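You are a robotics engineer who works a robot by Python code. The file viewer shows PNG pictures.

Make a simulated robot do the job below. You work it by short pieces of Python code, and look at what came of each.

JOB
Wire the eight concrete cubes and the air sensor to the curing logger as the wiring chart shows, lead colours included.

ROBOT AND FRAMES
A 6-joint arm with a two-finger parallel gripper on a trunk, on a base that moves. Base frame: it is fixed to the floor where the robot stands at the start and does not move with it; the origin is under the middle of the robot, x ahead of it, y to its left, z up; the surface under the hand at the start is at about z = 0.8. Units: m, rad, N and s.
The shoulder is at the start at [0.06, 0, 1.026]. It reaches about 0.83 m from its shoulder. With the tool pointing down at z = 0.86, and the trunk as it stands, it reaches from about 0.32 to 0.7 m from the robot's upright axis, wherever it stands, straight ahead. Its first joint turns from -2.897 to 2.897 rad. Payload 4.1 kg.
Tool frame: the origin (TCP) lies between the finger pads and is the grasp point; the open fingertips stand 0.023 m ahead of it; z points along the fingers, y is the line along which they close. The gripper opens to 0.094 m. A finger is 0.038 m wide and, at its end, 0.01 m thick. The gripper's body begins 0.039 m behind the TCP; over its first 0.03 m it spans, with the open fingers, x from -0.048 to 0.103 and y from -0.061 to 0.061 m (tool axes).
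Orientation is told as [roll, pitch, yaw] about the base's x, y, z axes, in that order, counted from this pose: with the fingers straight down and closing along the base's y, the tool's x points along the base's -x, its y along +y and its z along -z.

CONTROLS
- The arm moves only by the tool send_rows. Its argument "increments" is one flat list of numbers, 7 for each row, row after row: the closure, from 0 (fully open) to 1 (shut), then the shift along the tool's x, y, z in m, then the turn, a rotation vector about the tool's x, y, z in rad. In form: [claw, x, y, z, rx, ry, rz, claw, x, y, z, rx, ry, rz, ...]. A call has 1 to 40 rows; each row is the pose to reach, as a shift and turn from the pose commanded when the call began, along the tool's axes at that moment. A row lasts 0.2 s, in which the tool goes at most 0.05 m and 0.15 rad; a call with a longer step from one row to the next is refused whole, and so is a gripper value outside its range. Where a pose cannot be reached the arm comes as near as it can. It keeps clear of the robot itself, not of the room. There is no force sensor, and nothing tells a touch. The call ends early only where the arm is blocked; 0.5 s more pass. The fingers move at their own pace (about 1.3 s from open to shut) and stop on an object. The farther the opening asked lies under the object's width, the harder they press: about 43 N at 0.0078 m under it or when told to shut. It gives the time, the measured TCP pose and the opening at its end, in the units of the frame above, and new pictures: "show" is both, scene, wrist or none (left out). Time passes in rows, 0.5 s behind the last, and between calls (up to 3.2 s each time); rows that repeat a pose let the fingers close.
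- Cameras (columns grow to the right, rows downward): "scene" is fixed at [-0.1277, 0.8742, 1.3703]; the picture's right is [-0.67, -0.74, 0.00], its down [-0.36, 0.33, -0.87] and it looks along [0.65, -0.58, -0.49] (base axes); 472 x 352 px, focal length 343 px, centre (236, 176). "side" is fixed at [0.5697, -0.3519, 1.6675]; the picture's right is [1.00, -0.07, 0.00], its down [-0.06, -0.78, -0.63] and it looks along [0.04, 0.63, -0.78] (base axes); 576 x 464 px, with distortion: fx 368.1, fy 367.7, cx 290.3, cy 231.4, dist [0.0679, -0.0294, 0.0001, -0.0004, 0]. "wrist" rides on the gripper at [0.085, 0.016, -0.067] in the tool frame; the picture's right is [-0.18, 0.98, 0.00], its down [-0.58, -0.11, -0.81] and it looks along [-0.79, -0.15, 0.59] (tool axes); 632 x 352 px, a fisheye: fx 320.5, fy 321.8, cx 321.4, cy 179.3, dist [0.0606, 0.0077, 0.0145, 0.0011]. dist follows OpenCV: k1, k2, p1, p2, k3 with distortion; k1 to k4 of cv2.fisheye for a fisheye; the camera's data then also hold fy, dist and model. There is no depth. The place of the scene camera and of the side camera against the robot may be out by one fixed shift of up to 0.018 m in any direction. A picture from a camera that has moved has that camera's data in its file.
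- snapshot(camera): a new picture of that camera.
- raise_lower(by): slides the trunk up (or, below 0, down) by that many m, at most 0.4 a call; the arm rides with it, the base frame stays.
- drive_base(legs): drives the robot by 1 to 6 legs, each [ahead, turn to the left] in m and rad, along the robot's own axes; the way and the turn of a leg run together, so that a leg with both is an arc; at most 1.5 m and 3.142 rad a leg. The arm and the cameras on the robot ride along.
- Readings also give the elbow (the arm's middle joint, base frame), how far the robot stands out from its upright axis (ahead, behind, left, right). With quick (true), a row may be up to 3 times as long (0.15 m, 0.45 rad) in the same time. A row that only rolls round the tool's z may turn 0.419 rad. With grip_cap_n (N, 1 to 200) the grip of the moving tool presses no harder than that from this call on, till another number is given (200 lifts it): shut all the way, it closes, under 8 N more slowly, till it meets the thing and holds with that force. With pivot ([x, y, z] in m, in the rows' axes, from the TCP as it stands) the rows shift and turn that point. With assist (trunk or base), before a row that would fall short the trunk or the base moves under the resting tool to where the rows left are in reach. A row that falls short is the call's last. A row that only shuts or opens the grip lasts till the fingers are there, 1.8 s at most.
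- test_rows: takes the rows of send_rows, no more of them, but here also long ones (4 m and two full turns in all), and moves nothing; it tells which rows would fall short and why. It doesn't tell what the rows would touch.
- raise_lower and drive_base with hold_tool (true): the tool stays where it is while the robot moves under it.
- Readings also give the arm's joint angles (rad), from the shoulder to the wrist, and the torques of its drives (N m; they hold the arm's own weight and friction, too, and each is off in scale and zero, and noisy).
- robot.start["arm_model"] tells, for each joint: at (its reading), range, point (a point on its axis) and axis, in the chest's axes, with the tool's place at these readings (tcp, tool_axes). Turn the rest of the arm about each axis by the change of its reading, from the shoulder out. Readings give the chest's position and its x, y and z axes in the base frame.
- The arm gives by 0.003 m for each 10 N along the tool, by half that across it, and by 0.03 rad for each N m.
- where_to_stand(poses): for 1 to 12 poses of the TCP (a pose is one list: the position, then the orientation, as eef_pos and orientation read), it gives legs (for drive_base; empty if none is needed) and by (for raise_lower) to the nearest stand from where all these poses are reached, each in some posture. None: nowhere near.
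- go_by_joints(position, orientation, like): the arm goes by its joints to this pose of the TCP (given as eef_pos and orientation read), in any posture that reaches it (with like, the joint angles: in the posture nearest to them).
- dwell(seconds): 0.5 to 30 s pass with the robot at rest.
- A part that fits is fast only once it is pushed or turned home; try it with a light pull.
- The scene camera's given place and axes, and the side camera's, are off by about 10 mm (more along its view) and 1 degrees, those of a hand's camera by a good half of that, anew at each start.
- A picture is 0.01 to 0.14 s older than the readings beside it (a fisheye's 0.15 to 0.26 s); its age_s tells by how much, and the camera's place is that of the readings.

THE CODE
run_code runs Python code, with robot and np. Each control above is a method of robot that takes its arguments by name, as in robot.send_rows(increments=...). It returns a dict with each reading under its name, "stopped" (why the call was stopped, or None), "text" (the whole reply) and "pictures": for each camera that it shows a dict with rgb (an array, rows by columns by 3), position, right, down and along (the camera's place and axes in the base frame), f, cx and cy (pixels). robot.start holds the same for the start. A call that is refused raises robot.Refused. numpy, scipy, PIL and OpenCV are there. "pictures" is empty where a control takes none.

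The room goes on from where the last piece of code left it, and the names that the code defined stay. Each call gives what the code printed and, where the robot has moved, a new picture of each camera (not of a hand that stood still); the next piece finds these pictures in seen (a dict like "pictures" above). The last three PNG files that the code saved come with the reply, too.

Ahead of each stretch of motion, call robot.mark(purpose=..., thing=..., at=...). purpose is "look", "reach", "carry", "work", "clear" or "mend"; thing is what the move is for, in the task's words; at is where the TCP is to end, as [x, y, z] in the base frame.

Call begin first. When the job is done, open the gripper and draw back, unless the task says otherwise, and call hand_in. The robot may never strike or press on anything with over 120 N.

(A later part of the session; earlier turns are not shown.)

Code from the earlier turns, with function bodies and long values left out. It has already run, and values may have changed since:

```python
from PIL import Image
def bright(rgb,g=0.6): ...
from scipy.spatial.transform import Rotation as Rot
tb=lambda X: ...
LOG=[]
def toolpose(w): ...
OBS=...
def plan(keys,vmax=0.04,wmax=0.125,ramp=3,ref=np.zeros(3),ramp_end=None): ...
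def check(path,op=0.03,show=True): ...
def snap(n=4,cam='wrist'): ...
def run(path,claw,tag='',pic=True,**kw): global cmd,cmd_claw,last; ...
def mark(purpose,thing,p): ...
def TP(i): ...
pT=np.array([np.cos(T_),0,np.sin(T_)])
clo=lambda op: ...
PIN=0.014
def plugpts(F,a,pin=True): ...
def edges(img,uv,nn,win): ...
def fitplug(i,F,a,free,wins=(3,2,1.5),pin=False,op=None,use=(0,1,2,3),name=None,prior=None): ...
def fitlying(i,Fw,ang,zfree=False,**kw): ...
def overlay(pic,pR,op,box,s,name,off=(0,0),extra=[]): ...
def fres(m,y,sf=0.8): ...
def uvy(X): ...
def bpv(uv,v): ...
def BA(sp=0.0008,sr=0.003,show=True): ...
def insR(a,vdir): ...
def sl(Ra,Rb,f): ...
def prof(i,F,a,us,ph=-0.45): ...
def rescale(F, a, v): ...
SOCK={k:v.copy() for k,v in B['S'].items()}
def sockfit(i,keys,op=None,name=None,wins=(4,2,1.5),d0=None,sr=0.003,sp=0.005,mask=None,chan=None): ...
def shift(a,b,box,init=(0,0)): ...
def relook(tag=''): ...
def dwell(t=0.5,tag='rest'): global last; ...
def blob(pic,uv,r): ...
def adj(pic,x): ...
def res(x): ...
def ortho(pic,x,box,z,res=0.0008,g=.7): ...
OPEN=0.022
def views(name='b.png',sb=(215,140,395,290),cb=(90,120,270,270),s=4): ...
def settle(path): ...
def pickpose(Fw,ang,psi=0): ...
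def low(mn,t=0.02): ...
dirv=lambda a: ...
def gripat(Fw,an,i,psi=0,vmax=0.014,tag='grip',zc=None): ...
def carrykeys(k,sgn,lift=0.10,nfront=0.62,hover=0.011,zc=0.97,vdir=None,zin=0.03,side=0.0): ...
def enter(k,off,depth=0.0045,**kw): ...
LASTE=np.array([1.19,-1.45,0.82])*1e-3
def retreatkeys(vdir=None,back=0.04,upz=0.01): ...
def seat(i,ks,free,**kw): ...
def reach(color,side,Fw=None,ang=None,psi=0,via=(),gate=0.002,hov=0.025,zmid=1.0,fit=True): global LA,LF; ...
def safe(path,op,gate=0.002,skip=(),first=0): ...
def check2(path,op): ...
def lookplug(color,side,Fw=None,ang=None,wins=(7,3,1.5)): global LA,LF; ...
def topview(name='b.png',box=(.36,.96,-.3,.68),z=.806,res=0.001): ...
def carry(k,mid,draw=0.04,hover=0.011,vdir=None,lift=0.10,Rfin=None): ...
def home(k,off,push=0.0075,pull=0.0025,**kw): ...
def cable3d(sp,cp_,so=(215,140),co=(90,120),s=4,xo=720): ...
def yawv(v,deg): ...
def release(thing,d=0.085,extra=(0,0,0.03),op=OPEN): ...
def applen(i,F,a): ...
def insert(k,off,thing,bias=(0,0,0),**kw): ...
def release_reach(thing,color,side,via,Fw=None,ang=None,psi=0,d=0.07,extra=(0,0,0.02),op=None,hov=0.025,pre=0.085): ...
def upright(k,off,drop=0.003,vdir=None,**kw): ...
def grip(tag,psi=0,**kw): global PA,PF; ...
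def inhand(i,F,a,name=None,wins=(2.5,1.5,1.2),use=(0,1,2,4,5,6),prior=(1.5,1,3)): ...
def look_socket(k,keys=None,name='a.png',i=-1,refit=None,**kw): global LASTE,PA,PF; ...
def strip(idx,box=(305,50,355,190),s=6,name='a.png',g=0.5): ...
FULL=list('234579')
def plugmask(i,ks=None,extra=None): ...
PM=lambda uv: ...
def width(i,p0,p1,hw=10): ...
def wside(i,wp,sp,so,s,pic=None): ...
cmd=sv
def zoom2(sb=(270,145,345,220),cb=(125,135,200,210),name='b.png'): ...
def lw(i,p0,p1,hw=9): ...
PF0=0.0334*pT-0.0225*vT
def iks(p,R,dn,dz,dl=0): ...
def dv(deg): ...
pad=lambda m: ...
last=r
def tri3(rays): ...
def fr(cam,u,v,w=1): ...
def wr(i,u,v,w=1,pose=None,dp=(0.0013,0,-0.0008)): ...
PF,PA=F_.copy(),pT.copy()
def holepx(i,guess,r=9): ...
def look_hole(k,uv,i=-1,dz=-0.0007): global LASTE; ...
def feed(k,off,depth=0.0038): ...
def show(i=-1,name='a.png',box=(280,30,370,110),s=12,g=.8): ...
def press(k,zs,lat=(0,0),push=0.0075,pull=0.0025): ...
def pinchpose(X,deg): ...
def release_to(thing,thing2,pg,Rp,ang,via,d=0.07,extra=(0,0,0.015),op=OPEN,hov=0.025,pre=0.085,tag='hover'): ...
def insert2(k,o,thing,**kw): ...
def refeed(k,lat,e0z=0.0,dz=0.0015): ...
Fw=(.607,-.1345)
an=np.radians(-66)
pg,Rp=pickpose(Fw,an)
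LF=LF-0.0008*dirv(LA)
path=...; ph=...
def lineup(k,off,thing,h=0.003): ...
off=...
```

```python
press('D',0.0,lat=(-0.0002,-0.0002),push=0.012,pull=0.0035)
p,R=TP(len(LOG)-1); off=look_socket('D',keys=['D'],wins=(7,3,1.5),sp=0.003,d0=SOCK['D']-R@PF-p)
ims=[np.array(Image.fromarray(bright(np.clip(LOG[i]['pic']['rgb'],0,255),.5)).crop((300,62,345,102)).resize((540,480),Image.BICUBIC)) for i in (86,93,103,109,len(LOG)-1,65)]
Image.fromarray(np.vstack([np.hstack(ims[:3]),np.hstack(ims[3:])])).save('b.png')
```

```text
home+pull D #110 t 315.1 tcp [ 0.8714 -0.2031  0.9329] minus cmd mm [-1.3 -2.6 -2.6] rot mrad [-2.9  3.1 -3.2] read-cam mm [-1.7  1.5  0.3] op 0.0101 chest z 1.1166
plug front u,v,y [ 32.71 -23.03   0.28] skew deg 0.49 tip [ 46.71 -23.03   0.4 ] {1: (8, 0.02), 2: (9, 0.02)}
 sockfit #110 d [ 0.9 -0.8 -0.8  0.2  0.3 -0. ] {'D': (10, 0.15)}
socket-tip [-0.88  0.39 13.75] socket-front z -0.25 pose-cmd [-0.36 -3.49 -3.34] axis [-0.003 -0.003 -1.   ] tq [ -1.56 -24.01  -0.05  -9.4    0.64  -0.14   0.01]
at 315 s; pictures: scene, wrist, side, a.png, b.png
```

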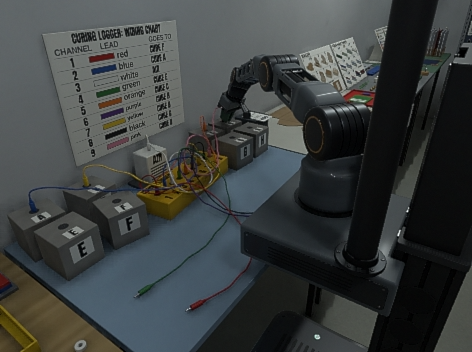

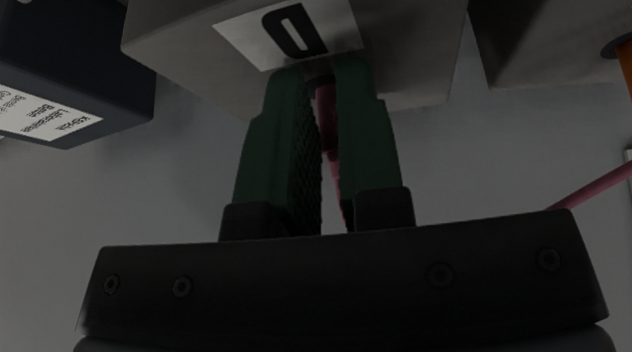

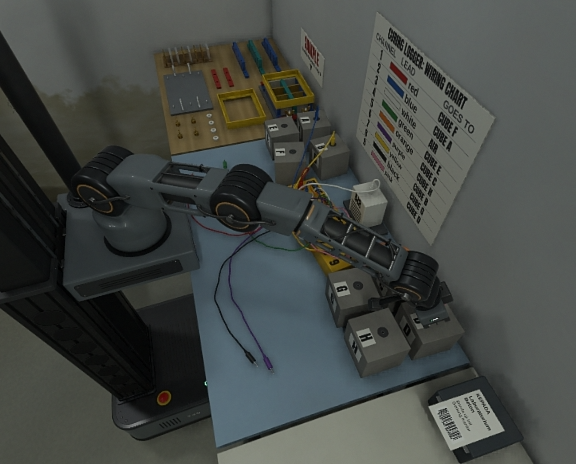

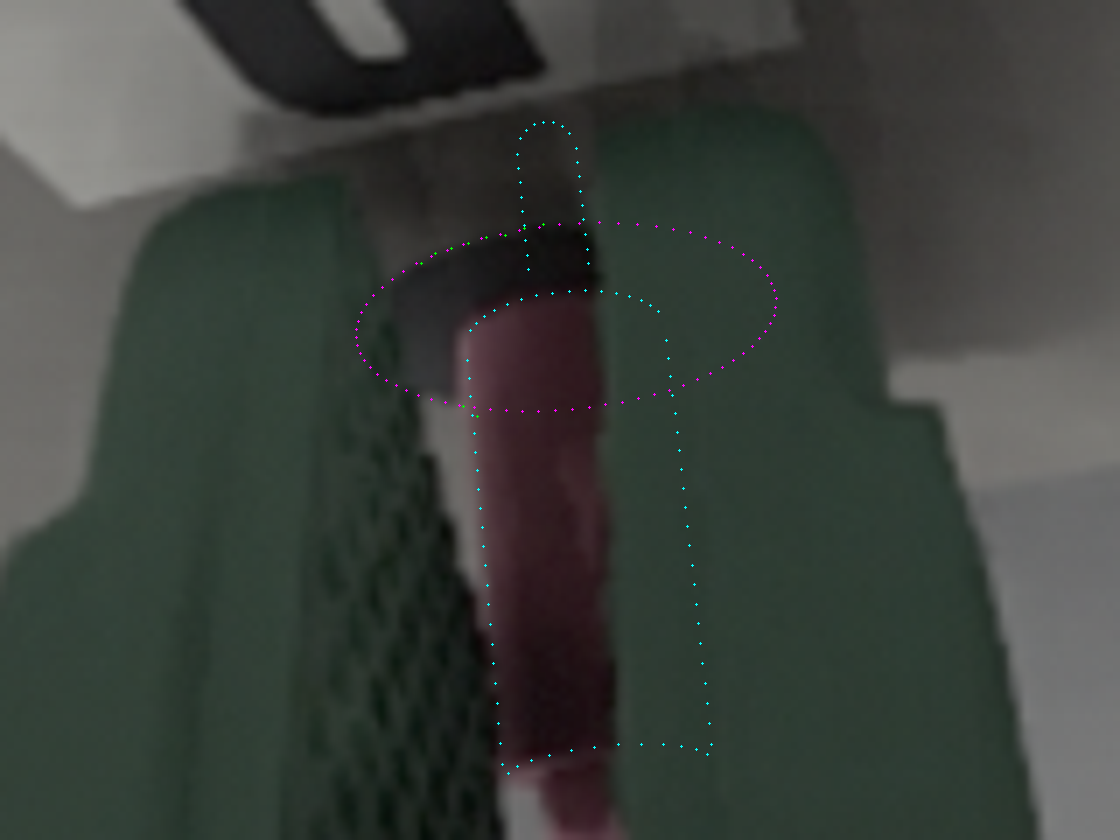

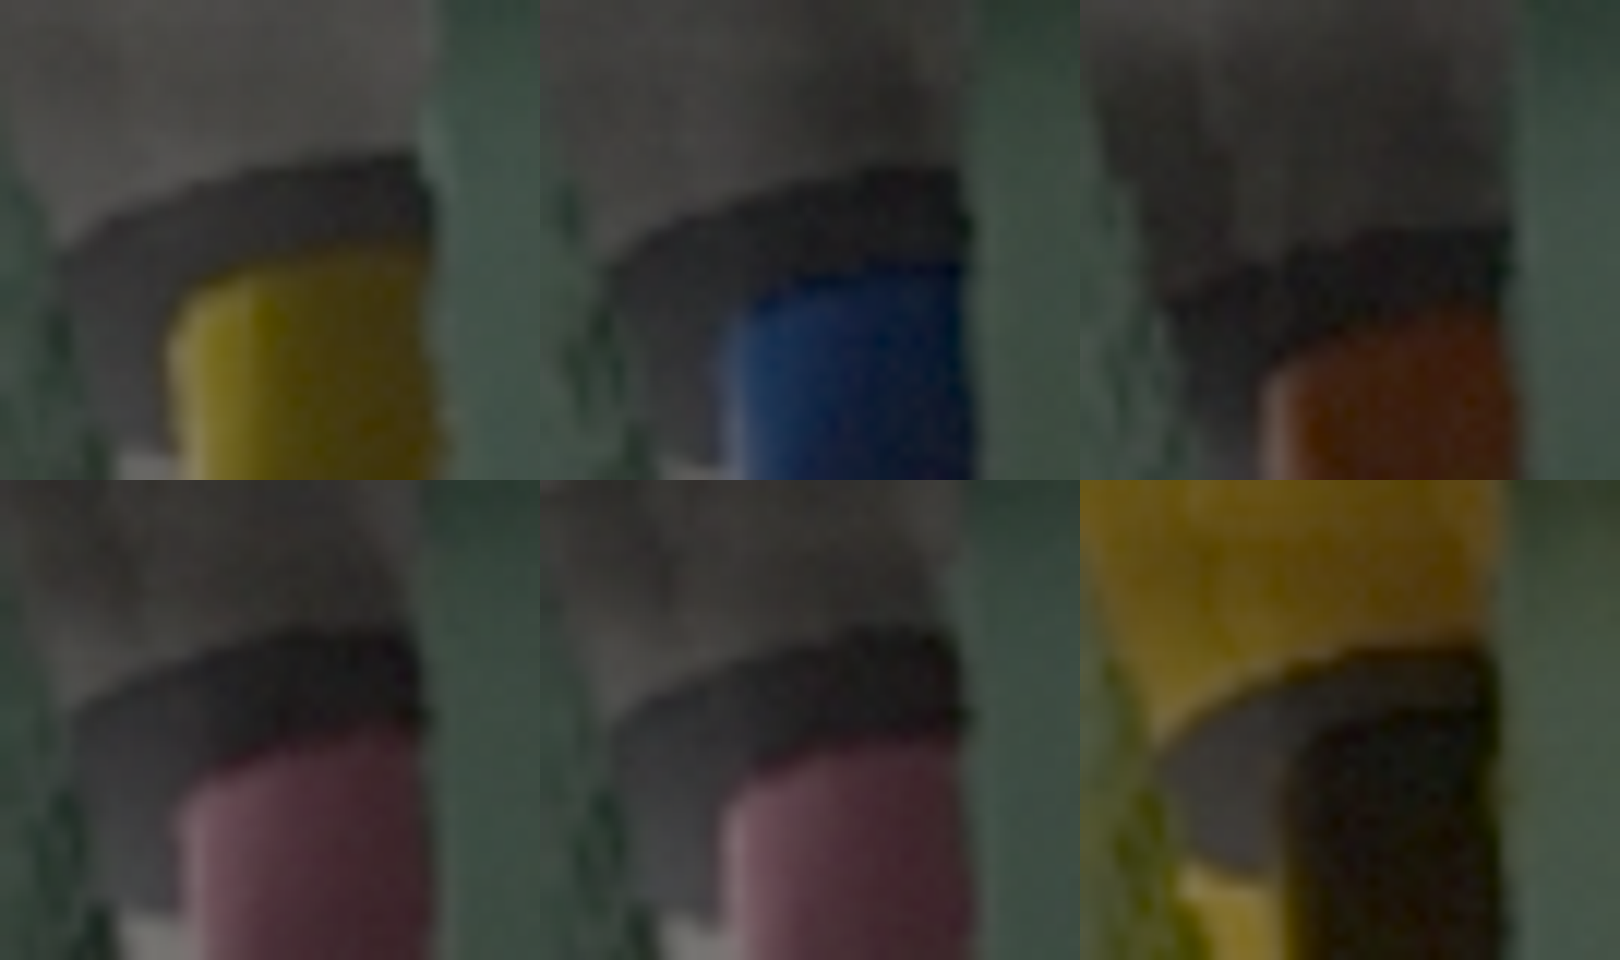

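```python
FULL.append('D')
for dn,dz in [(-0.06,0),(-0.08,0),(-0.10,0),(-0.10,-0.05),(-0.10,-0.09)]:
    print('stand',dn,dz)
    for k,fs in [('E',(-20,0)),('F',(-40,-20,30)),('G',(20,40)),('H',(0,20))]:
        s=k
        for f in fs:
            Ri=insR(pT,-dv(f)); q,e=iks(SOCK[k]-Ri@PF0+[0,0,.03],Ri,dn,dz); s+='  | far %d e%.3f q3 %.2f q5 %.2f'%(f,e,q[2],q[4])
        print(s)
    for nm,Fw,an in [('green',(.553,.563),85),('red',(.44,.53),68),('purple',(.516,-.178),-80),('black',(.484,-.152),-63)]:
        p,R=pickpose(Fw,np.radians(an)); q,e=iks(p,R,dn,dz); q2,e2=iks(p+[0,0,.06],R,dn,dz); print(nm,'e%.3f %.3f'%(e,e2),q.round(2),q2.round(2))
a,b=topview()
```

```text
stand -0.06 0
E  | far -20 e0.000 q3 0.92 q5 0.97  | far 0 e0.000 q3 1.14 q5 0.72
F  | far -40 e0.000 q3 1.37 q5 0.88  | far -20 e0.000 q3 1.54 q5 0.64  | far 30 e0.000 q3 1.70 q5 0.31
G  | far 20 e0.000 q3 1.43 q5 0.71  | far 40 e0.000 q3 1.23 q5 0.96
H  | far 0 e0.000 q3 1.09 q5 0.75  | far 20 e0.000 q3 0.85 q5 1.02
green e0.000 0.000 [-0.5   1.05  2.    2.14  1.05  0.09] [-0.5   0.85  2.11  2.09  1.    0.18]
red e0.000 0.000 [-0.82  1.05  2.43  2.83  1.42 -0.12] [-0.82  0.81  2.56  2.82  1.31 -0.08]
purple e0.000 0.000 [ 0.66  1.03  2.13 -2.39  1.11  0.01] [ 0.66  0.82  2.24 -2.35  1.04 -0.07]
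black e0.002 0.001 [ 0.83  1.03  2.33 -2.86  1.31  0.06] [ 0.83  0.8   2.45 -2.86  1.2   0.03]
stand -0.08 0
E  | far -20 e0.000 q3 0.77 q5 1.02  | far 0 e0.000 q3 1.02 q5 0.76
F  | far -40 e0.000 q3 1.27 q5 0.91  | far -20 e0.000 q3 1.45 q5 0.67  | far 30 e0.000 q3 1.61 q5 0.35
G  | far 20 e0.000 q3 1.34 q5 0.74  | far 40 e0.000 q3 1.13 q5 0.99
H  | far 0 e0.000 q3 0.98 q5 0.79  | far 20 e0.000 q3 0.69 q5 1.07
green e0.000 0.000 [-0.47  1.06  1.94  2.08  1.02  0.14] [-0.47  0.87  2.04  2.04  0.98  0.23]
red e0.000 0.000 [-0.75  1.04  2.39  2.77  1.37 -0.12] [-0.75  0.8   2.52  2.76  1.26 -0.08]
purple e0.000 0.000 [ 0.62  1.03  2.08 -2.33  1.08 -0.03] [ 0.62  0.83  2.18 -2.29  1.01 -0.11]
black e0.000 0.000 [ 0.78  1.02  2.29 -2.82  1.27  0.06] [ 0.78  0.8   2.41 -2.81  1.16  0.03]
stand -0.1 0
E  | far -20 e0.000 q3 0.55 q5 1.11  | far 0 e0.000 q3 0.89 q5 0.81
F  | far -40 e0.000 q3 1.16 q5 0.94  | far -20 e0.000 q3 1.35 q5 0.70  | far 30 e0.000 q3 1.52 q5 0.39
G  | far 20 e0.000 q3 1.24 q5 0.77  | far 40 e0.000 q3 1.01 q5 1.03
H  | far 0 e0.000 q3 0.85 q5 0.84  | far 20 e0.000 q3 0.43 q5 1.18
green e0.000 0.000 [-0.45  1.07  1.88  2.03  1.01  0.19] [-0.45  0.89  1.98  1.98  0.97  0.28]
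red e0.000 0.000 [-0.7   1.03  2.35  2.71  1.32 -0.11] [-0.7   0.8   2.48  2.7   1.22 -0.06]
purple e0.000 0.000 [ 0.59  1.04  2.02 -2.28  1.05 -0.07] [ 0.59  0.85  2.13 -2.24  0.99 -0.15]
black e0.000 0.000 [ 0.73  1.02  2.25 -2.77  1.22  0.05] [ 0.73  0.8   2.37 -2.75  1.13  0.01]
stand -0.1 -0.05
E  | far -20 e0.000 q3 0.50 q5 1.20  | far 0 e0.000 q3 0.86 q5 0.89
F  | far -40 e0.000 q3 1.14 q5 1.02  | far -20 e0.000 q3 1.34 q5 0.78  | far 30 e0.000 q3 1.50 q5 0.49
G  | far 20 e0.000 q3 1.22 q5 0.85  | far 40 e0.000 q3 0.99 q5 1.11
H  | far 0 e0.000 q3 0.82 q5 0.93  | far 20 e0.000 q3 0.35 q5 1.28
green e0.000 0.000 [-0.45  0.92  1.96  1.99  0.98  0.26] [-0.45  0.74  2.04  1.93  0.94  0.38]
red e0.000 0.000 [-0.7   0.84  2.46  2.7   1.24 -0.07] [-0.7   0.59  2.55  2.67  1.1   0.  ]
purple e0.000 0.000 [ 0.59  0.88  2.11 -2.25  1.   -0.13] [ 0.59  0.69  2.19 -2.18  0.93 -0.25]
black e0.000 0.000 [ 0.73  0.84  2.35 -2.76  1.14  0.02] [ 0.73  0.61  2.44 -2.73  1.01 -0.04]
stand -0.1 -0.09
E  | far -20 e0.000 q3 0.37 q5 1.31  | far 0 e0.000 q3 0.82 q5 0.98
F  | far -40 e0.000 q3 1.10 q5 1.10  | far -20 e0.000 q3 1.31 q5 0.86  | far 30 e0.000 q3 1.47 q5 0.58
G  | far 20 e0.000 q3 1.19 q5 0.93  | far 40 e0.000 q3 0.95 q5 1.18
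H  | far 0 e0.000 q3 0.77 q5 1.01  | far 20 e0.002 q3 0.22 q5 1.38
green e0.000 0.000 [-0.45  0.8   2.02  1.95  0.95  0.34] [-0.45  0.63  2.07  1.86  0.91  0.48]
red e0.000 0.007 [-0.7   0.67  2.53  2.68  1.15 -0.03] [-0.69  0.42  2.57  2.6   0.96  0.1 ]
purple e0.000 0.000 [ 0.59  0.75  2.17 -2.21  0.96 -0.2 ] [ 0.59  0.56  2.22 -2.12  0.88 -0.35]
black e0.000 0.000 [ 0.73  0.69  2.41 -2.74  1.06 -0.02] [ 0.73  0.45  2.47 -2.69  0.9  -0.1 ]
at 315 s; pictures: b.png
```

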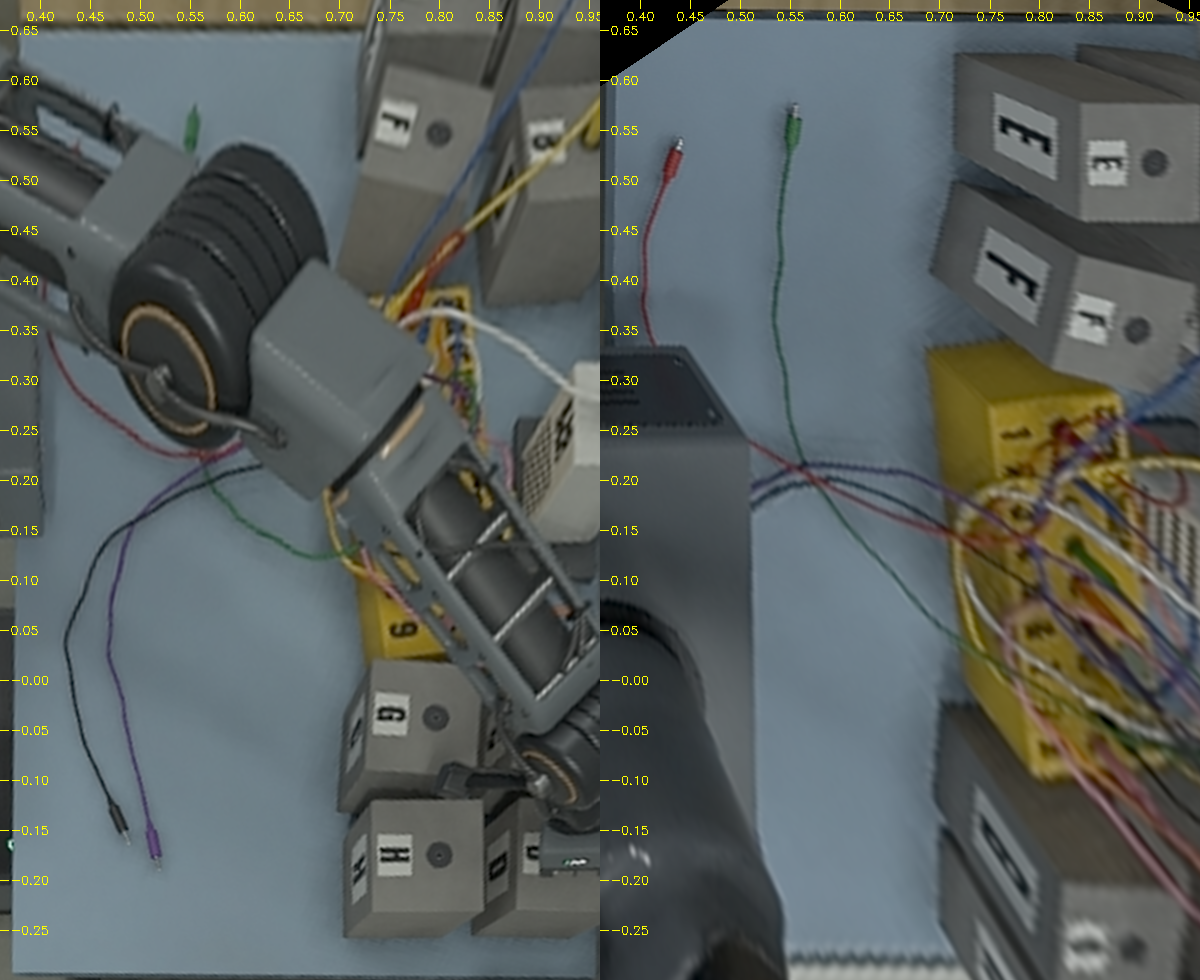

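```python
pg,Rp=pickpose((.484,-.152),np.radians(-63)); zt=cmd[1][:,2]
keys=[(cmd[0]-0.035*zt,cmd[1]),(cmd[0]-0.07*zt+[0,0,0.008],sl(cmd[1],Rp,.03)),(np.array([.74,-.175,1.02]),sl(cmd[1],Rp,.35))]
path=[(cmd[0].copy(),cmd[1])]+settle(plan(keys,vmax=0.035,wmax=0.13,ramp=3,ramp_end=2)); safe(path,OPEN,first=2)
mark('clear','pink plug in cube D',path[-1][0]); run(path,clo(OPEN),'released')
OBS['pD']=(SOCK['D'][0],SOCK['D'][1],.0057,.0057,.899+.035,0)
r0=last; mark('reach','black lead, free plug',pg)
r=robot.drive_base(legs=[[-0.09,0]]); last=r; print(r0['robot x, y, heading'],r['robot x, y, heading'],r['stopped'])
w=snap(6); LOG.append(dict(tag='after drive',pic=w,pos=np.array(r['eef_pos']),ori=np.array(r['orientation']),op=r['opening'],cmd=(cmd[0].copy(),cmd[1].copy()),tq=np.array(r['joint torques']),q=np.array(r['joint angles'])))
p,R=toolpose(w); print(p-cmd[0],tb(r['eef_pos'])-cmd[0],(Rot.from_matrix(R@cmd[1].T).as_rotvec()*1e3).round(1),tb(r['chest position'])-tb(r0['chest position']))
```

```text
11 {}
released #111 t 318.3 tcp [ 0.7395 -0.1763  1.0237] minus cmd mm [-0.5 -1.3  3.7] rot mrad [ 2.2 -2.   1.5] read-cam mm [-2.2  0.1 -1.2] op 0.022 chest z 1.1168
[0.1721, 0.2454, 0.255] [0.0845, 0.2205, 0.256] None
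[-0.0910937  -0.00156273  0.00282897] [-0.09282566 -0.00329043  0.0031    ] [-3.  -2.5 -3.1] [-0.09042299 -0.00230911 -0.0001    ]
at 320 s; pictures: scene, wrist, side
```

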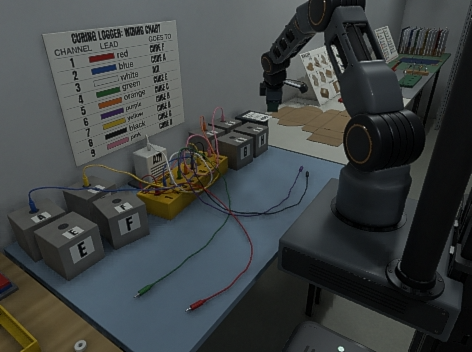

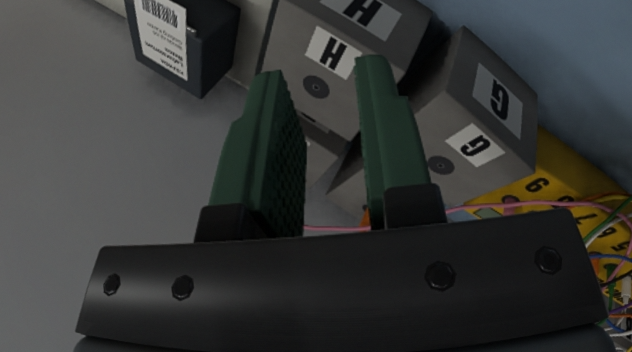

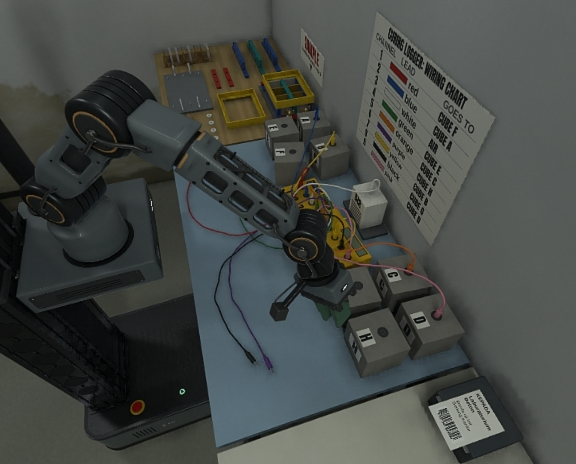

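```python
cmd[0]=cmd[0]+[-0.0904,-0.0018,0]
Fw=(.4835,-.151); an=np.radians(-64)
path,pg=reach('black','R',Fw,an,0,via=[((.53,-.135,.985),.62)]); safe(path,OPEN)
mark('reach','black lead, free plug',pg); run(path,clo(OPEN),'hover black R'); lookplug('black','R',Fw,an,wins=(7,3,1.5)); a,b=views(sb=(200,160,450,380),cb=(110,100,310,320),s=4)
```

```text
18 rows; ik err 0.0000 max dq [0.03 0.13 0.09 0.27 0.16 0.17] q5 min 0.42 q end [ 0.74  0.93  2.32 -2.76  1.2   0.05] {}
hover black R #113 t 323.6 tcp [ 0.4681 -0.1232  0.8554] minus cmd mm [-1.4 -1.   0.8] rot mrad [ 0.6 -2.6 -2.5] read-cam mm [-0.7 -2.2  0.4] op 0.022 chest z 1.1166
plug [ 0.4814 -0.1491  0.806 ] -66.5 [[ 29.1 -49.4  -0.6]] {0: (22, 0.05), 1: (22, -0.02), 2: (16, -0.02)}
at 324 s; pictures: scene, wrist, side, a.png, b.png
```

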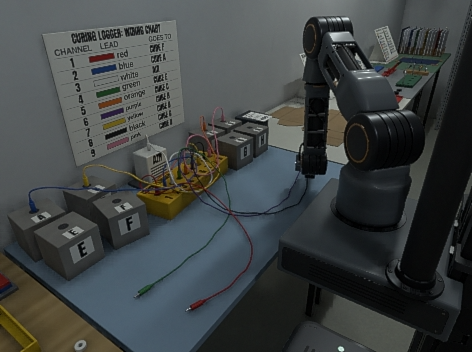

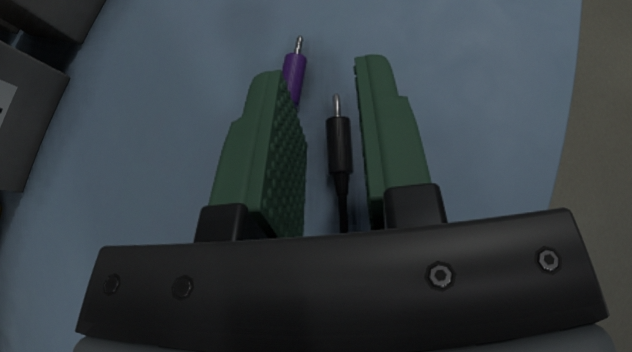

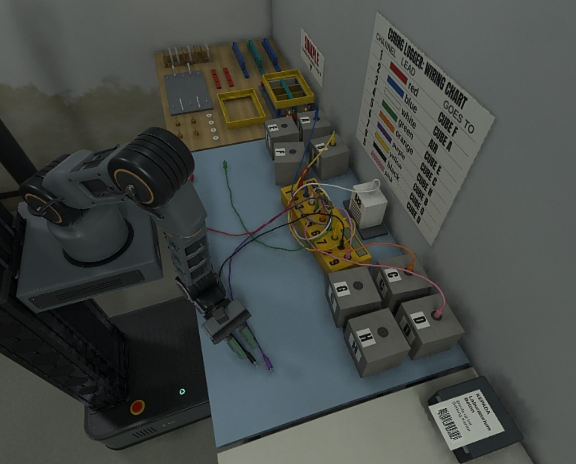

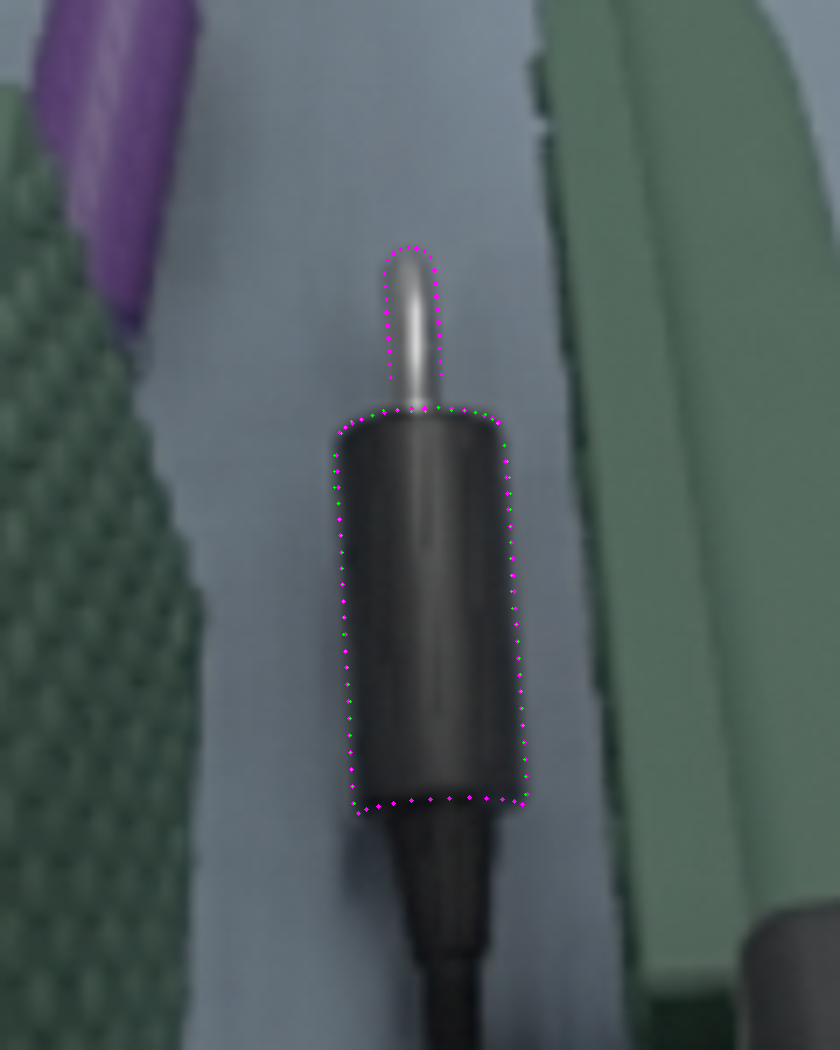

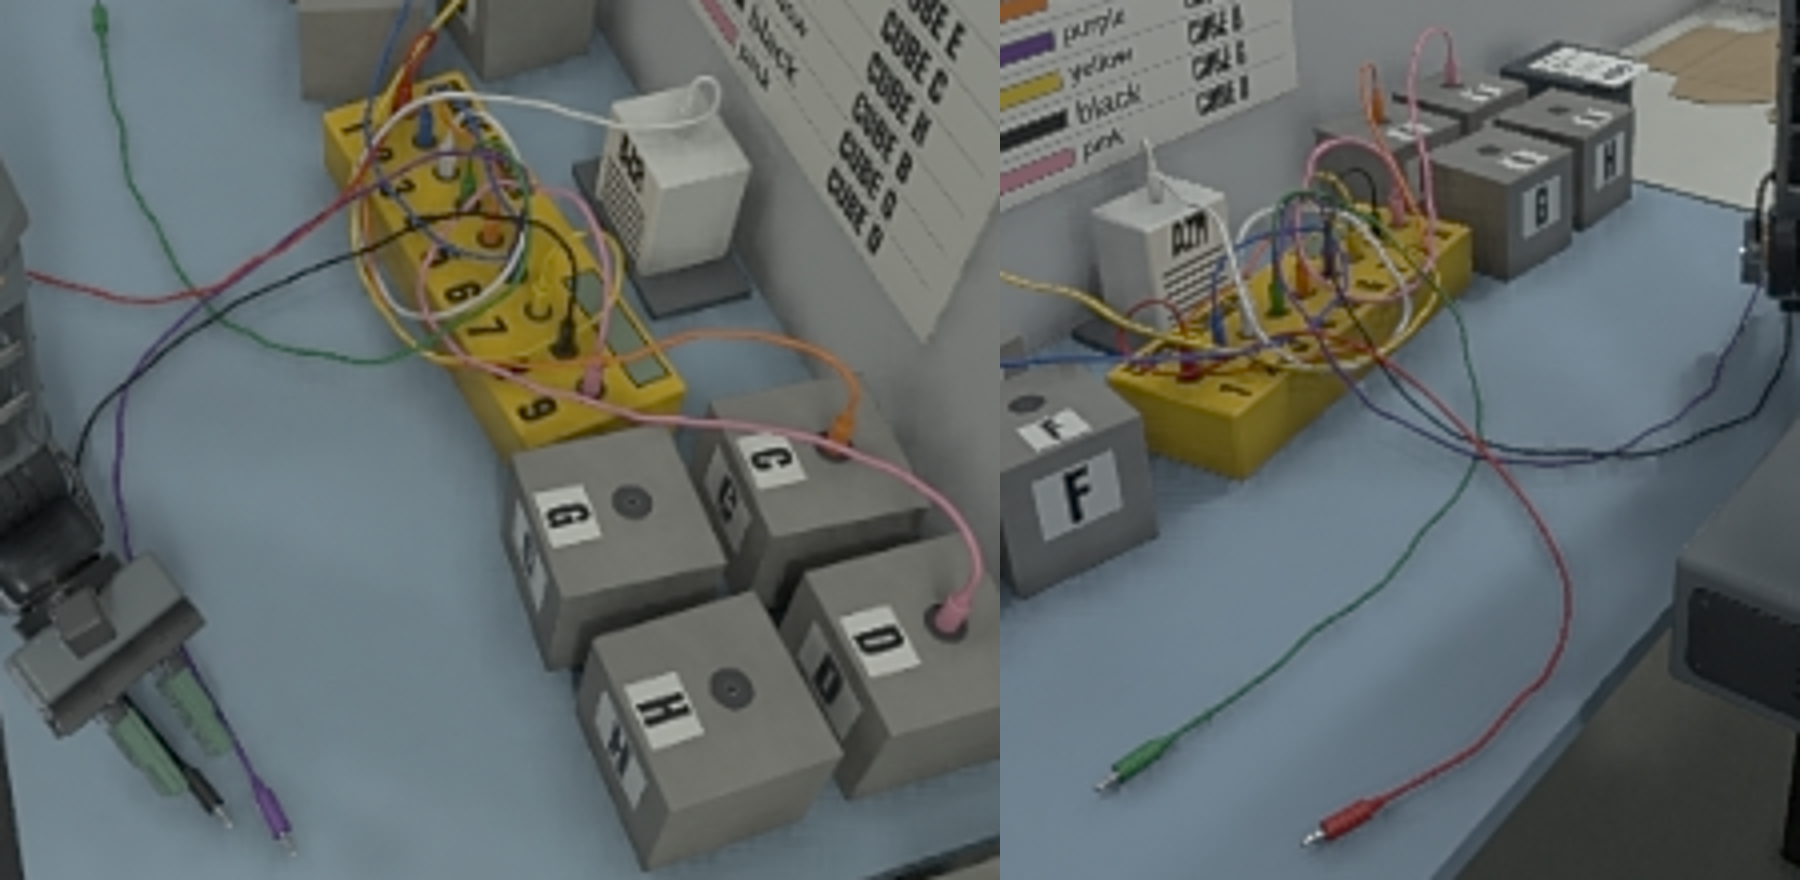

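```python
LF=LF-0.0005*dirv(LA); grip('grip black R')
path,ph=carry('G',[((.56,-.145,.945),.5),((.66,-.11,.95),.9),((.735,-.09,.93),1)],draw=0.015,hover=0.009,vdir=-dv(25),lift=0.10)
safe(path,0.011,first=1); check(path,0.011)
mark('carry','black lead, plug to cube G',ph-[0,0,.023]); run(path,1.0,'hover G'); off=look_socket('G',keys=['G'],wins=(9,3,1.5),sp=0.002,d0=(0.001,-0.001,0)); a,b=views(sb=(200,160,450,380),cb=(110,100,310,320),s=4)
```

```text
grip black R #114 t 325.7 tcp [ 0.4697 -0.1196  0.8294] minus cmd mm [-0.1 -1.2  1.6] rot mrad [ 3.  -1.2 -3.1] read-cam mm [ 0.4 -0.6  0.6] op 0.0102 chest z 1.1166
tq [  0.54 -14.22  -0.13  -0.94   0.06   0.92  -0.02] before [  0.5  -13.31  -0.06  -1.58   0.1    0.82  -0.04]
v -23.4
plug front u,v,y [ 31.03 -23.37   0.15] skew deg -0.13 tip [ 45.03 -23.37   0.12] {1: (10, -0.02), 2: (9, 0.25), 5: (9, 0.32), 6: (6, -0.23)}
[[0.489, -0.163, 0.815], [0.489, -0.168, 0.889], [0.507, -0.159, 0.927], [0.555, -0.147, 0.945], [0.591, -0.133, 0.946], [0.634, -0.117, 0.949], [0.714, -0.095, 0.939], [0.756, -0.085, 0.912]]
23 {}
24 rows; ik err 0.0000 max dq [0.02 0.15 0.1  0.46 0.17 0.36] q5 min 0.31 q end [ 0.62  0.94  1.23  0.57  0.8  -1.41] {'fing-G': 0.0234, 'fing-table': 0.0105, 'body-table': 0.0204}
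hover G #115 t 330.7 tcp [ 0.7389 -0.0951  0.9573] minus cmd mm [-0.1 -1.4  4.3] rot mrad [-1.4 -2.3 -2.4] read-cam mm [-0.  -1.1 -1.5] op 0.0102 chest z 1.1166
plug front u,v,y [ 31.26 -23.37  -0.04] skew deg 0.23 tip [ 45.26 -23.37   0.02] {1: (9, -0.01), 2: (9, -0.01), 5: (8, 0.02), 6: (7, -0.05)}
 sockfit #115 d [-1.1 -2.4 -0.3  0.4  0.3 -0. ] {'G': (65, 0.09)}
socket-tip [  1.1   3.9 -12.8] socket-front z -26.80 pose-cmd [-1.2  -3.82  4.  ] axis [ 0.     0.003 -1.   ] tq [  0.67 -19.68  -0.16  -7.58   0.46  -0.28  -0.05]
at 331 s; pictures: scene, wrist, side, a.png, b.png
```

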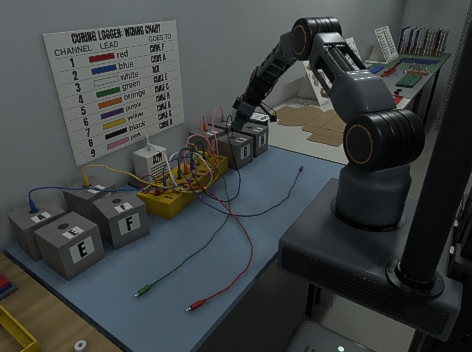

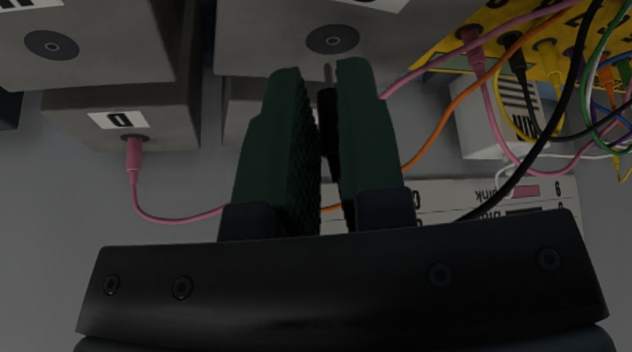

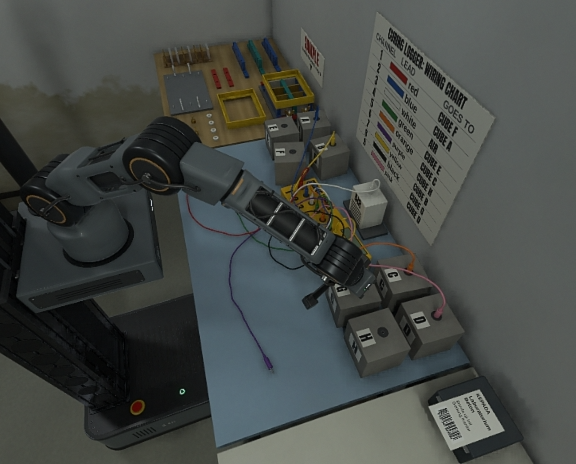

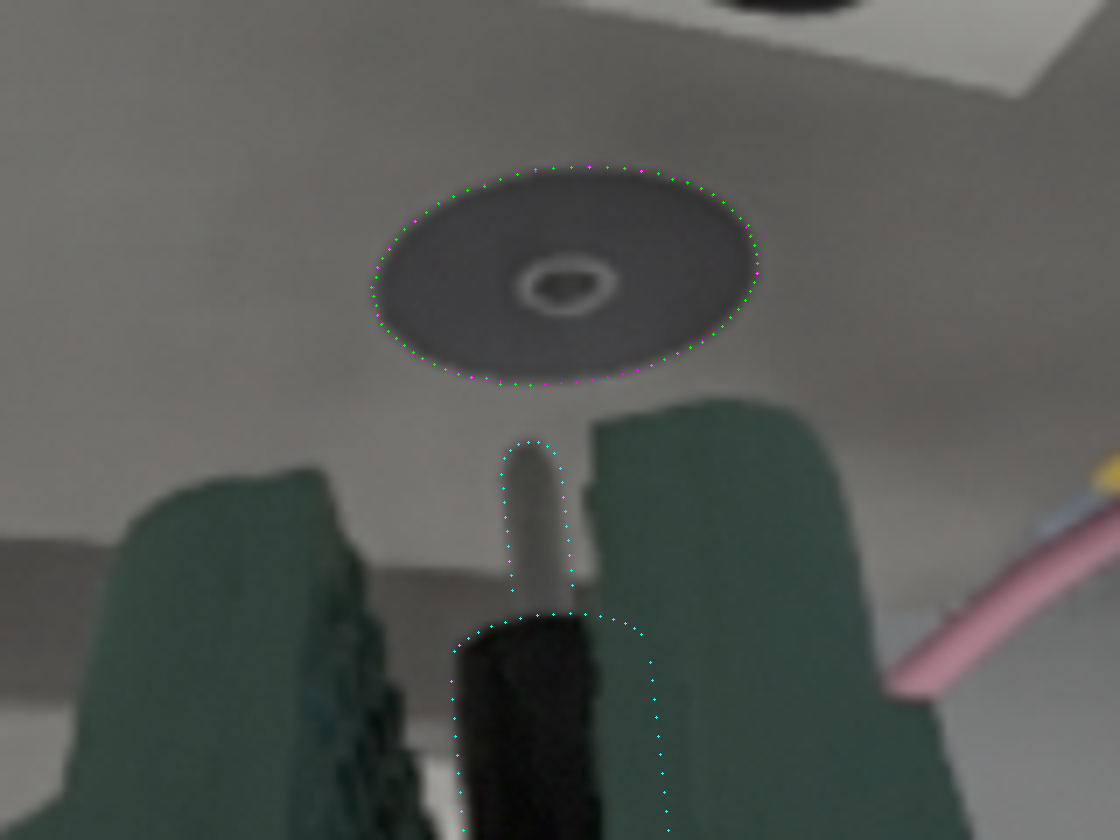

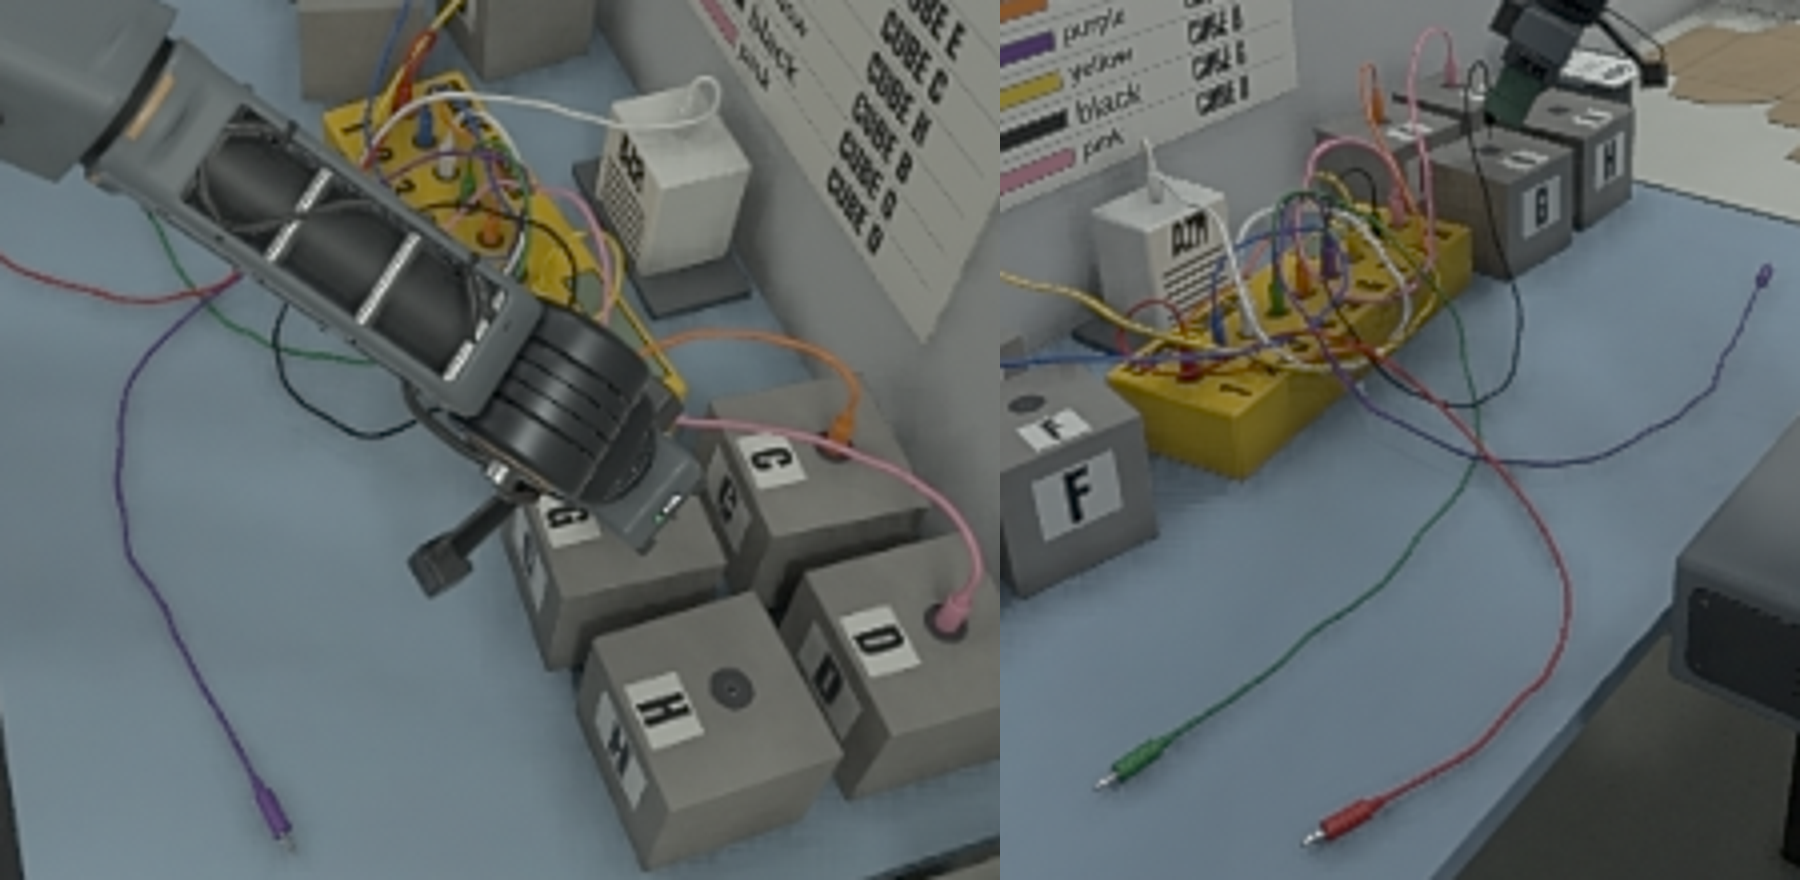

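```python
PA=pT.copy()
def lineup(k,off,thing,h=0.0035):
    mark('work',thing,cmd[0]+off-[0,0,0.014]); t0=cmd[0].copy(); R_=cmd[1]; e=LASTE.copy(); d=np.array([off[0],off[1],off[2]+h])
    run([(t0+d*[.7,.7,.6],R_),(t0+d*[.95,.95,.93],R_),(t0+d,R_),(t0+d,R_)],1.0,'lineup '+k); p,R=TP(len(LOG)-1)
    return look_socket(k,keys=[k],wins=(6,3,1.5),sp=0.003,d0=cmd[0]+e-p,refit=False)
off=lineup('G',off,'black plug into cube G',h=0.0045)
```

```text
lineup G #116 t 331.5 tcp [ 0.7396 -0.0915  0.9467] minus cmd mm [-0.6 -1.6  2. ] rot mrad [-2.9 -2.2 -2. ] read-cam mm [ 1.  -1.2 -0.6] op 0.0102 chest z 1.1166
plug front u,v,y [ 31.31 -23.37   0.04] skew deg 0.11 tip [ 45.31 -23.37   0.07] {1: (9, -0.01), 2: (9, 0.01), 5: (9, 0.02), 6: (6, -0.06)}
 sockfit #116 d [ 1.4 -0.3  0.3  0.3 -0.6 -0. ] {'G': (45, 0.1)}
socket-tip [-2.1  -1.83 -2.88] socket-front z -16.88 pose-cmd [ 0.84 -1.88  2.38] axis [ 0.003 -0.003 -1.   ] tq [  0.46 -19.65   0.01  -7.25   0.41  -0.25  -0.02]
at 332 s; pictures: scene, wrist, side, a.png
```

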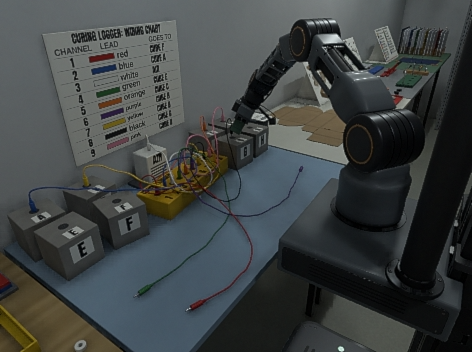

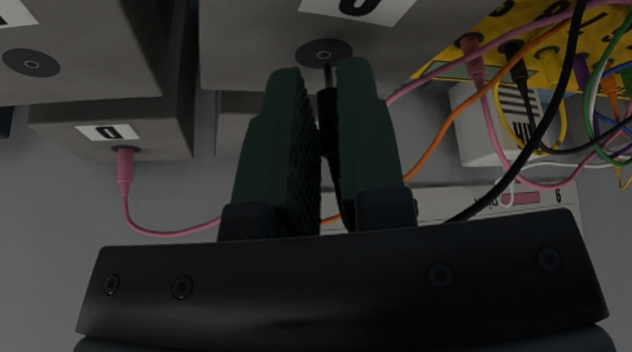

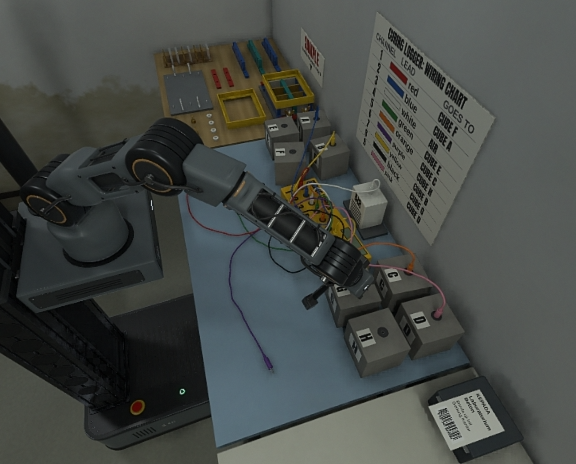

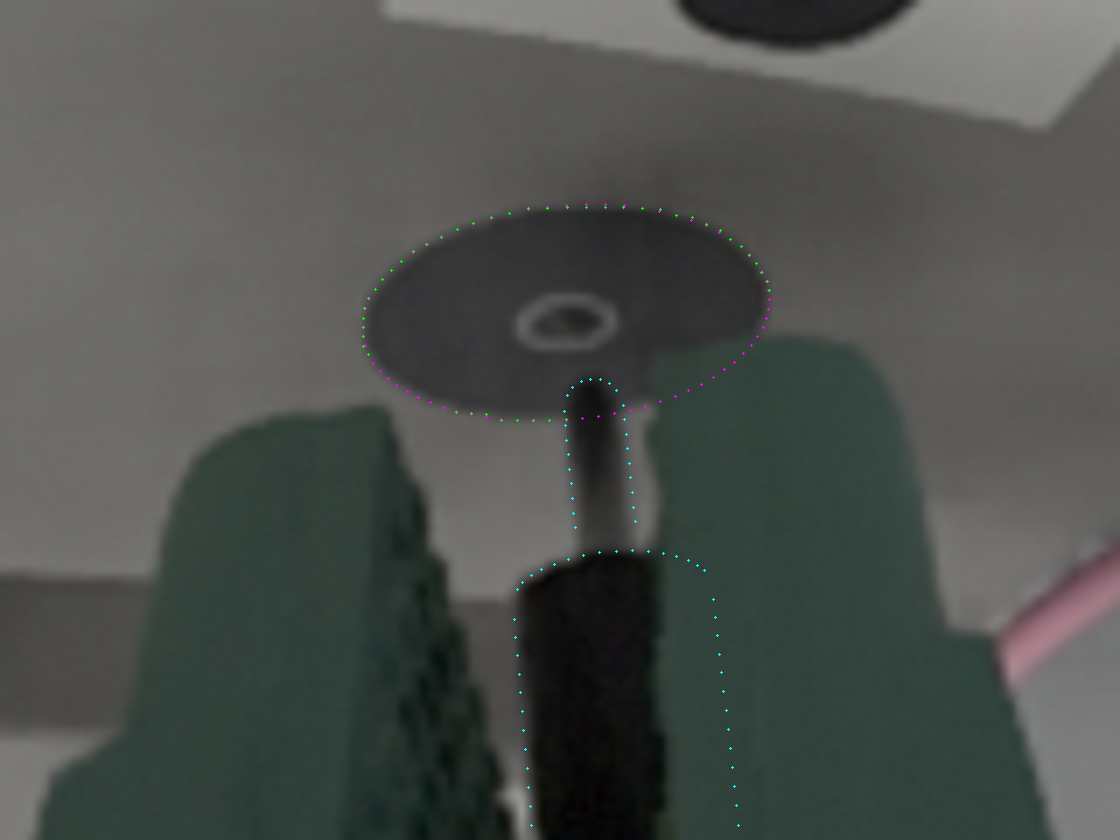

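```python
for i in (115,116):
    pG,RG=sockfit(i,['G'],wins=(6,3,1.5),sp=0.01,sr=0.002,d0=(0,-0.001,0))
    p2,R2=sockfit(i,['G','H'],wins=(7,3,1.5),sp=0.01,sr=0.01,d0=pG-TP(i)[0])
    p3,R3=sockfit(i,['H'],wins=(4,2,1.5),sp=0.01,sr=0.002,d0=p2-TP(i)[0])
    for p,R in ((pG,RG),(p2,R2),(p3,R3)): print(i,((SOCK['G']-p-R@(PF+PIN*PA))*1e3).round(2))
print(SOCK['G'],SOCK['H'],SOCK['C'],SOCK['D'])
```

```text
sockfit #115 d [-1.1 -2.4 -0.3  0.2  0.2 -0. ] {'G': (65, 0.09)}
 sockfit #115 d [-1.3 -2.6  0.3 -1.7  6.5  0.8] {'G': (64, 0.08), 'H': (72, 0.06)}
 sockfit #115 d [-1.  -2.9  0.  -0.5  1.9 -0. ] {'H': (72, 0.05)}
115 [  1.08   3.96 -12.81]
115 [  1.55   4.15 -13.22]
115 [  1.12   4.45 -13.07]
 sockfit #116 d [ 1.4 -0.3  0.3  0.1 -0.3 -0. ] {'G': (45, 0.09)}
 sockfit #116 d [ 0.9 -0.5  0.9 -0.7  3.8  1.3] {'G': (45, 0.11), 'H': (69, 0.1)}
 sockfit #116 d [ 1.4 -0.8  0.6 -0.4  0.2  0. ] {'H': (67, 0.07)}
116 [-2.09 -1.83 -2.89]
116 [-1.38 -1.6  -3.38]
116 [-2.05 -1.22 -3.09]
[ 0.76023164 -0.08385631  0.89895387] [ 0.76374509 -0.2065804   0.89895387] [ 0.89277245 -0.08508678  0.89895387] [ 0.89410825 -0.20669121  0.89895387]
at 332 s; pictures: none, as the robot has not moved
```

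```python
def insert2(k,o,thing,**kw):
    mark('work',thing,cmd[0]+o-[0,0,0.014]); e0=LASTE.copy(); t0=cmd[0].copy(); R_=cmd[1]; lat=np.array([o[0],o[1],0]); z=o[2]; depth=0.0052
    run([(t0+lat+[0,0,z*.3],R_),(t0+lat+[0,0,z*.7],R_),(t0+lat+[0,0,z-depth*.3],R_),(t0+lat+[0,0,z-depth*.9],R_),(t0+lat+[0,0,z-depth],R_),(t0+lat+[0,0,z-depth],R_)],1.0,'enter '+k)
    p,R=TP(len(LOG)-1); d0=cmd[0]+e0+[0,0,0.0015]-p
    off=look_socket(k,keys=[k],wins=(7,3,1.5),sp=0.003,d0=d0)
    if off[2]>0.0028 and np.hypot(*off[:2])<0.0016:
        press(k,LASTE[2]-e0[2]+off[2]-PIN,lat=off[:2]*0.4,push=0.0085,pull=0.0028+0.5*max(0,e0[2]-0.0005))
        p,R=TP(len(LOG)-1); off=look_socket(k,keys=[k],wins=(7,3,1.5),sp=0.003,d0=SOCK[k]-R@PF-p)
    else: print('NOT ENTERED?')
    show(-1,'b.png',box=(280,45,370,125),g=.55); return off
off=insert2('G',np.array([-0.0018,-0.0017,-0.0031]),'black plug into cube G')
```

```text
enter G #117 t 332.8 tcp [ 0.7376 -0.0937  0.9407] minus cmd mm [-0.7 -2.2  4.4] rot mrad [-1.7 -4.  -1.8] read-cam mm [-0.9 -0.5 -0.7] op 0.0102 chest z 1.1166
plug front u,v,y [ 31.34 -23.37   0.04] skew deg 0.06 tip [ 45.34 -23.37   0.05] {1: (9, 0.04), 2: (9, 0.02), 5: (8, 0.03)}
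 sockfit #117 d [ 0.7 -0.  -0.4  0.2  0.3 -0. ] {'G': (16, 0.09)}
socket-tip [0.55 0.15 3.78] socket-front z -10.22 pose-cmd [-0.05 -2.21  3.99] axis [ 0.004 -0.002 -1.   ] tq [  1.07 -17.44   0.08  -6.22   0.22  -0.39  -0.06]
home+pull G #118 t 334.8 tcp [ 0.7382 -0.0916  0.9314] minus cmd mm [-0.4 -0.1 -0.1] rot mrad [-2.4  0.1 -2.7] read-cam mm [-1.6 -1.6  0.6] op 0.0102 chest z 1.1163
plug front u,v,y [ 30.6  -23.37   0.12] skew deg 0.65 tip [ 44.6  -23.37   0.28] {1: (8, 0.03), 2: (1, -0.01)}
 sockfit #118 d [ 1.  -0.5 -1.5  0.   0.4 -0. ] {'G': (8, 0.2)}
socket-tip [-0.17 -1.44 14.33] socket-front z 0.33 pose-cmd [ 0.63 -0.63 -1.59] axis [-0.    -0.002 -1.   ] tq [  0.17 -23.26  -0.13  -9.04   0.55   0.07   0.02]
at 335 s; pictures: scene, wrist, side, a.png, b.png
```

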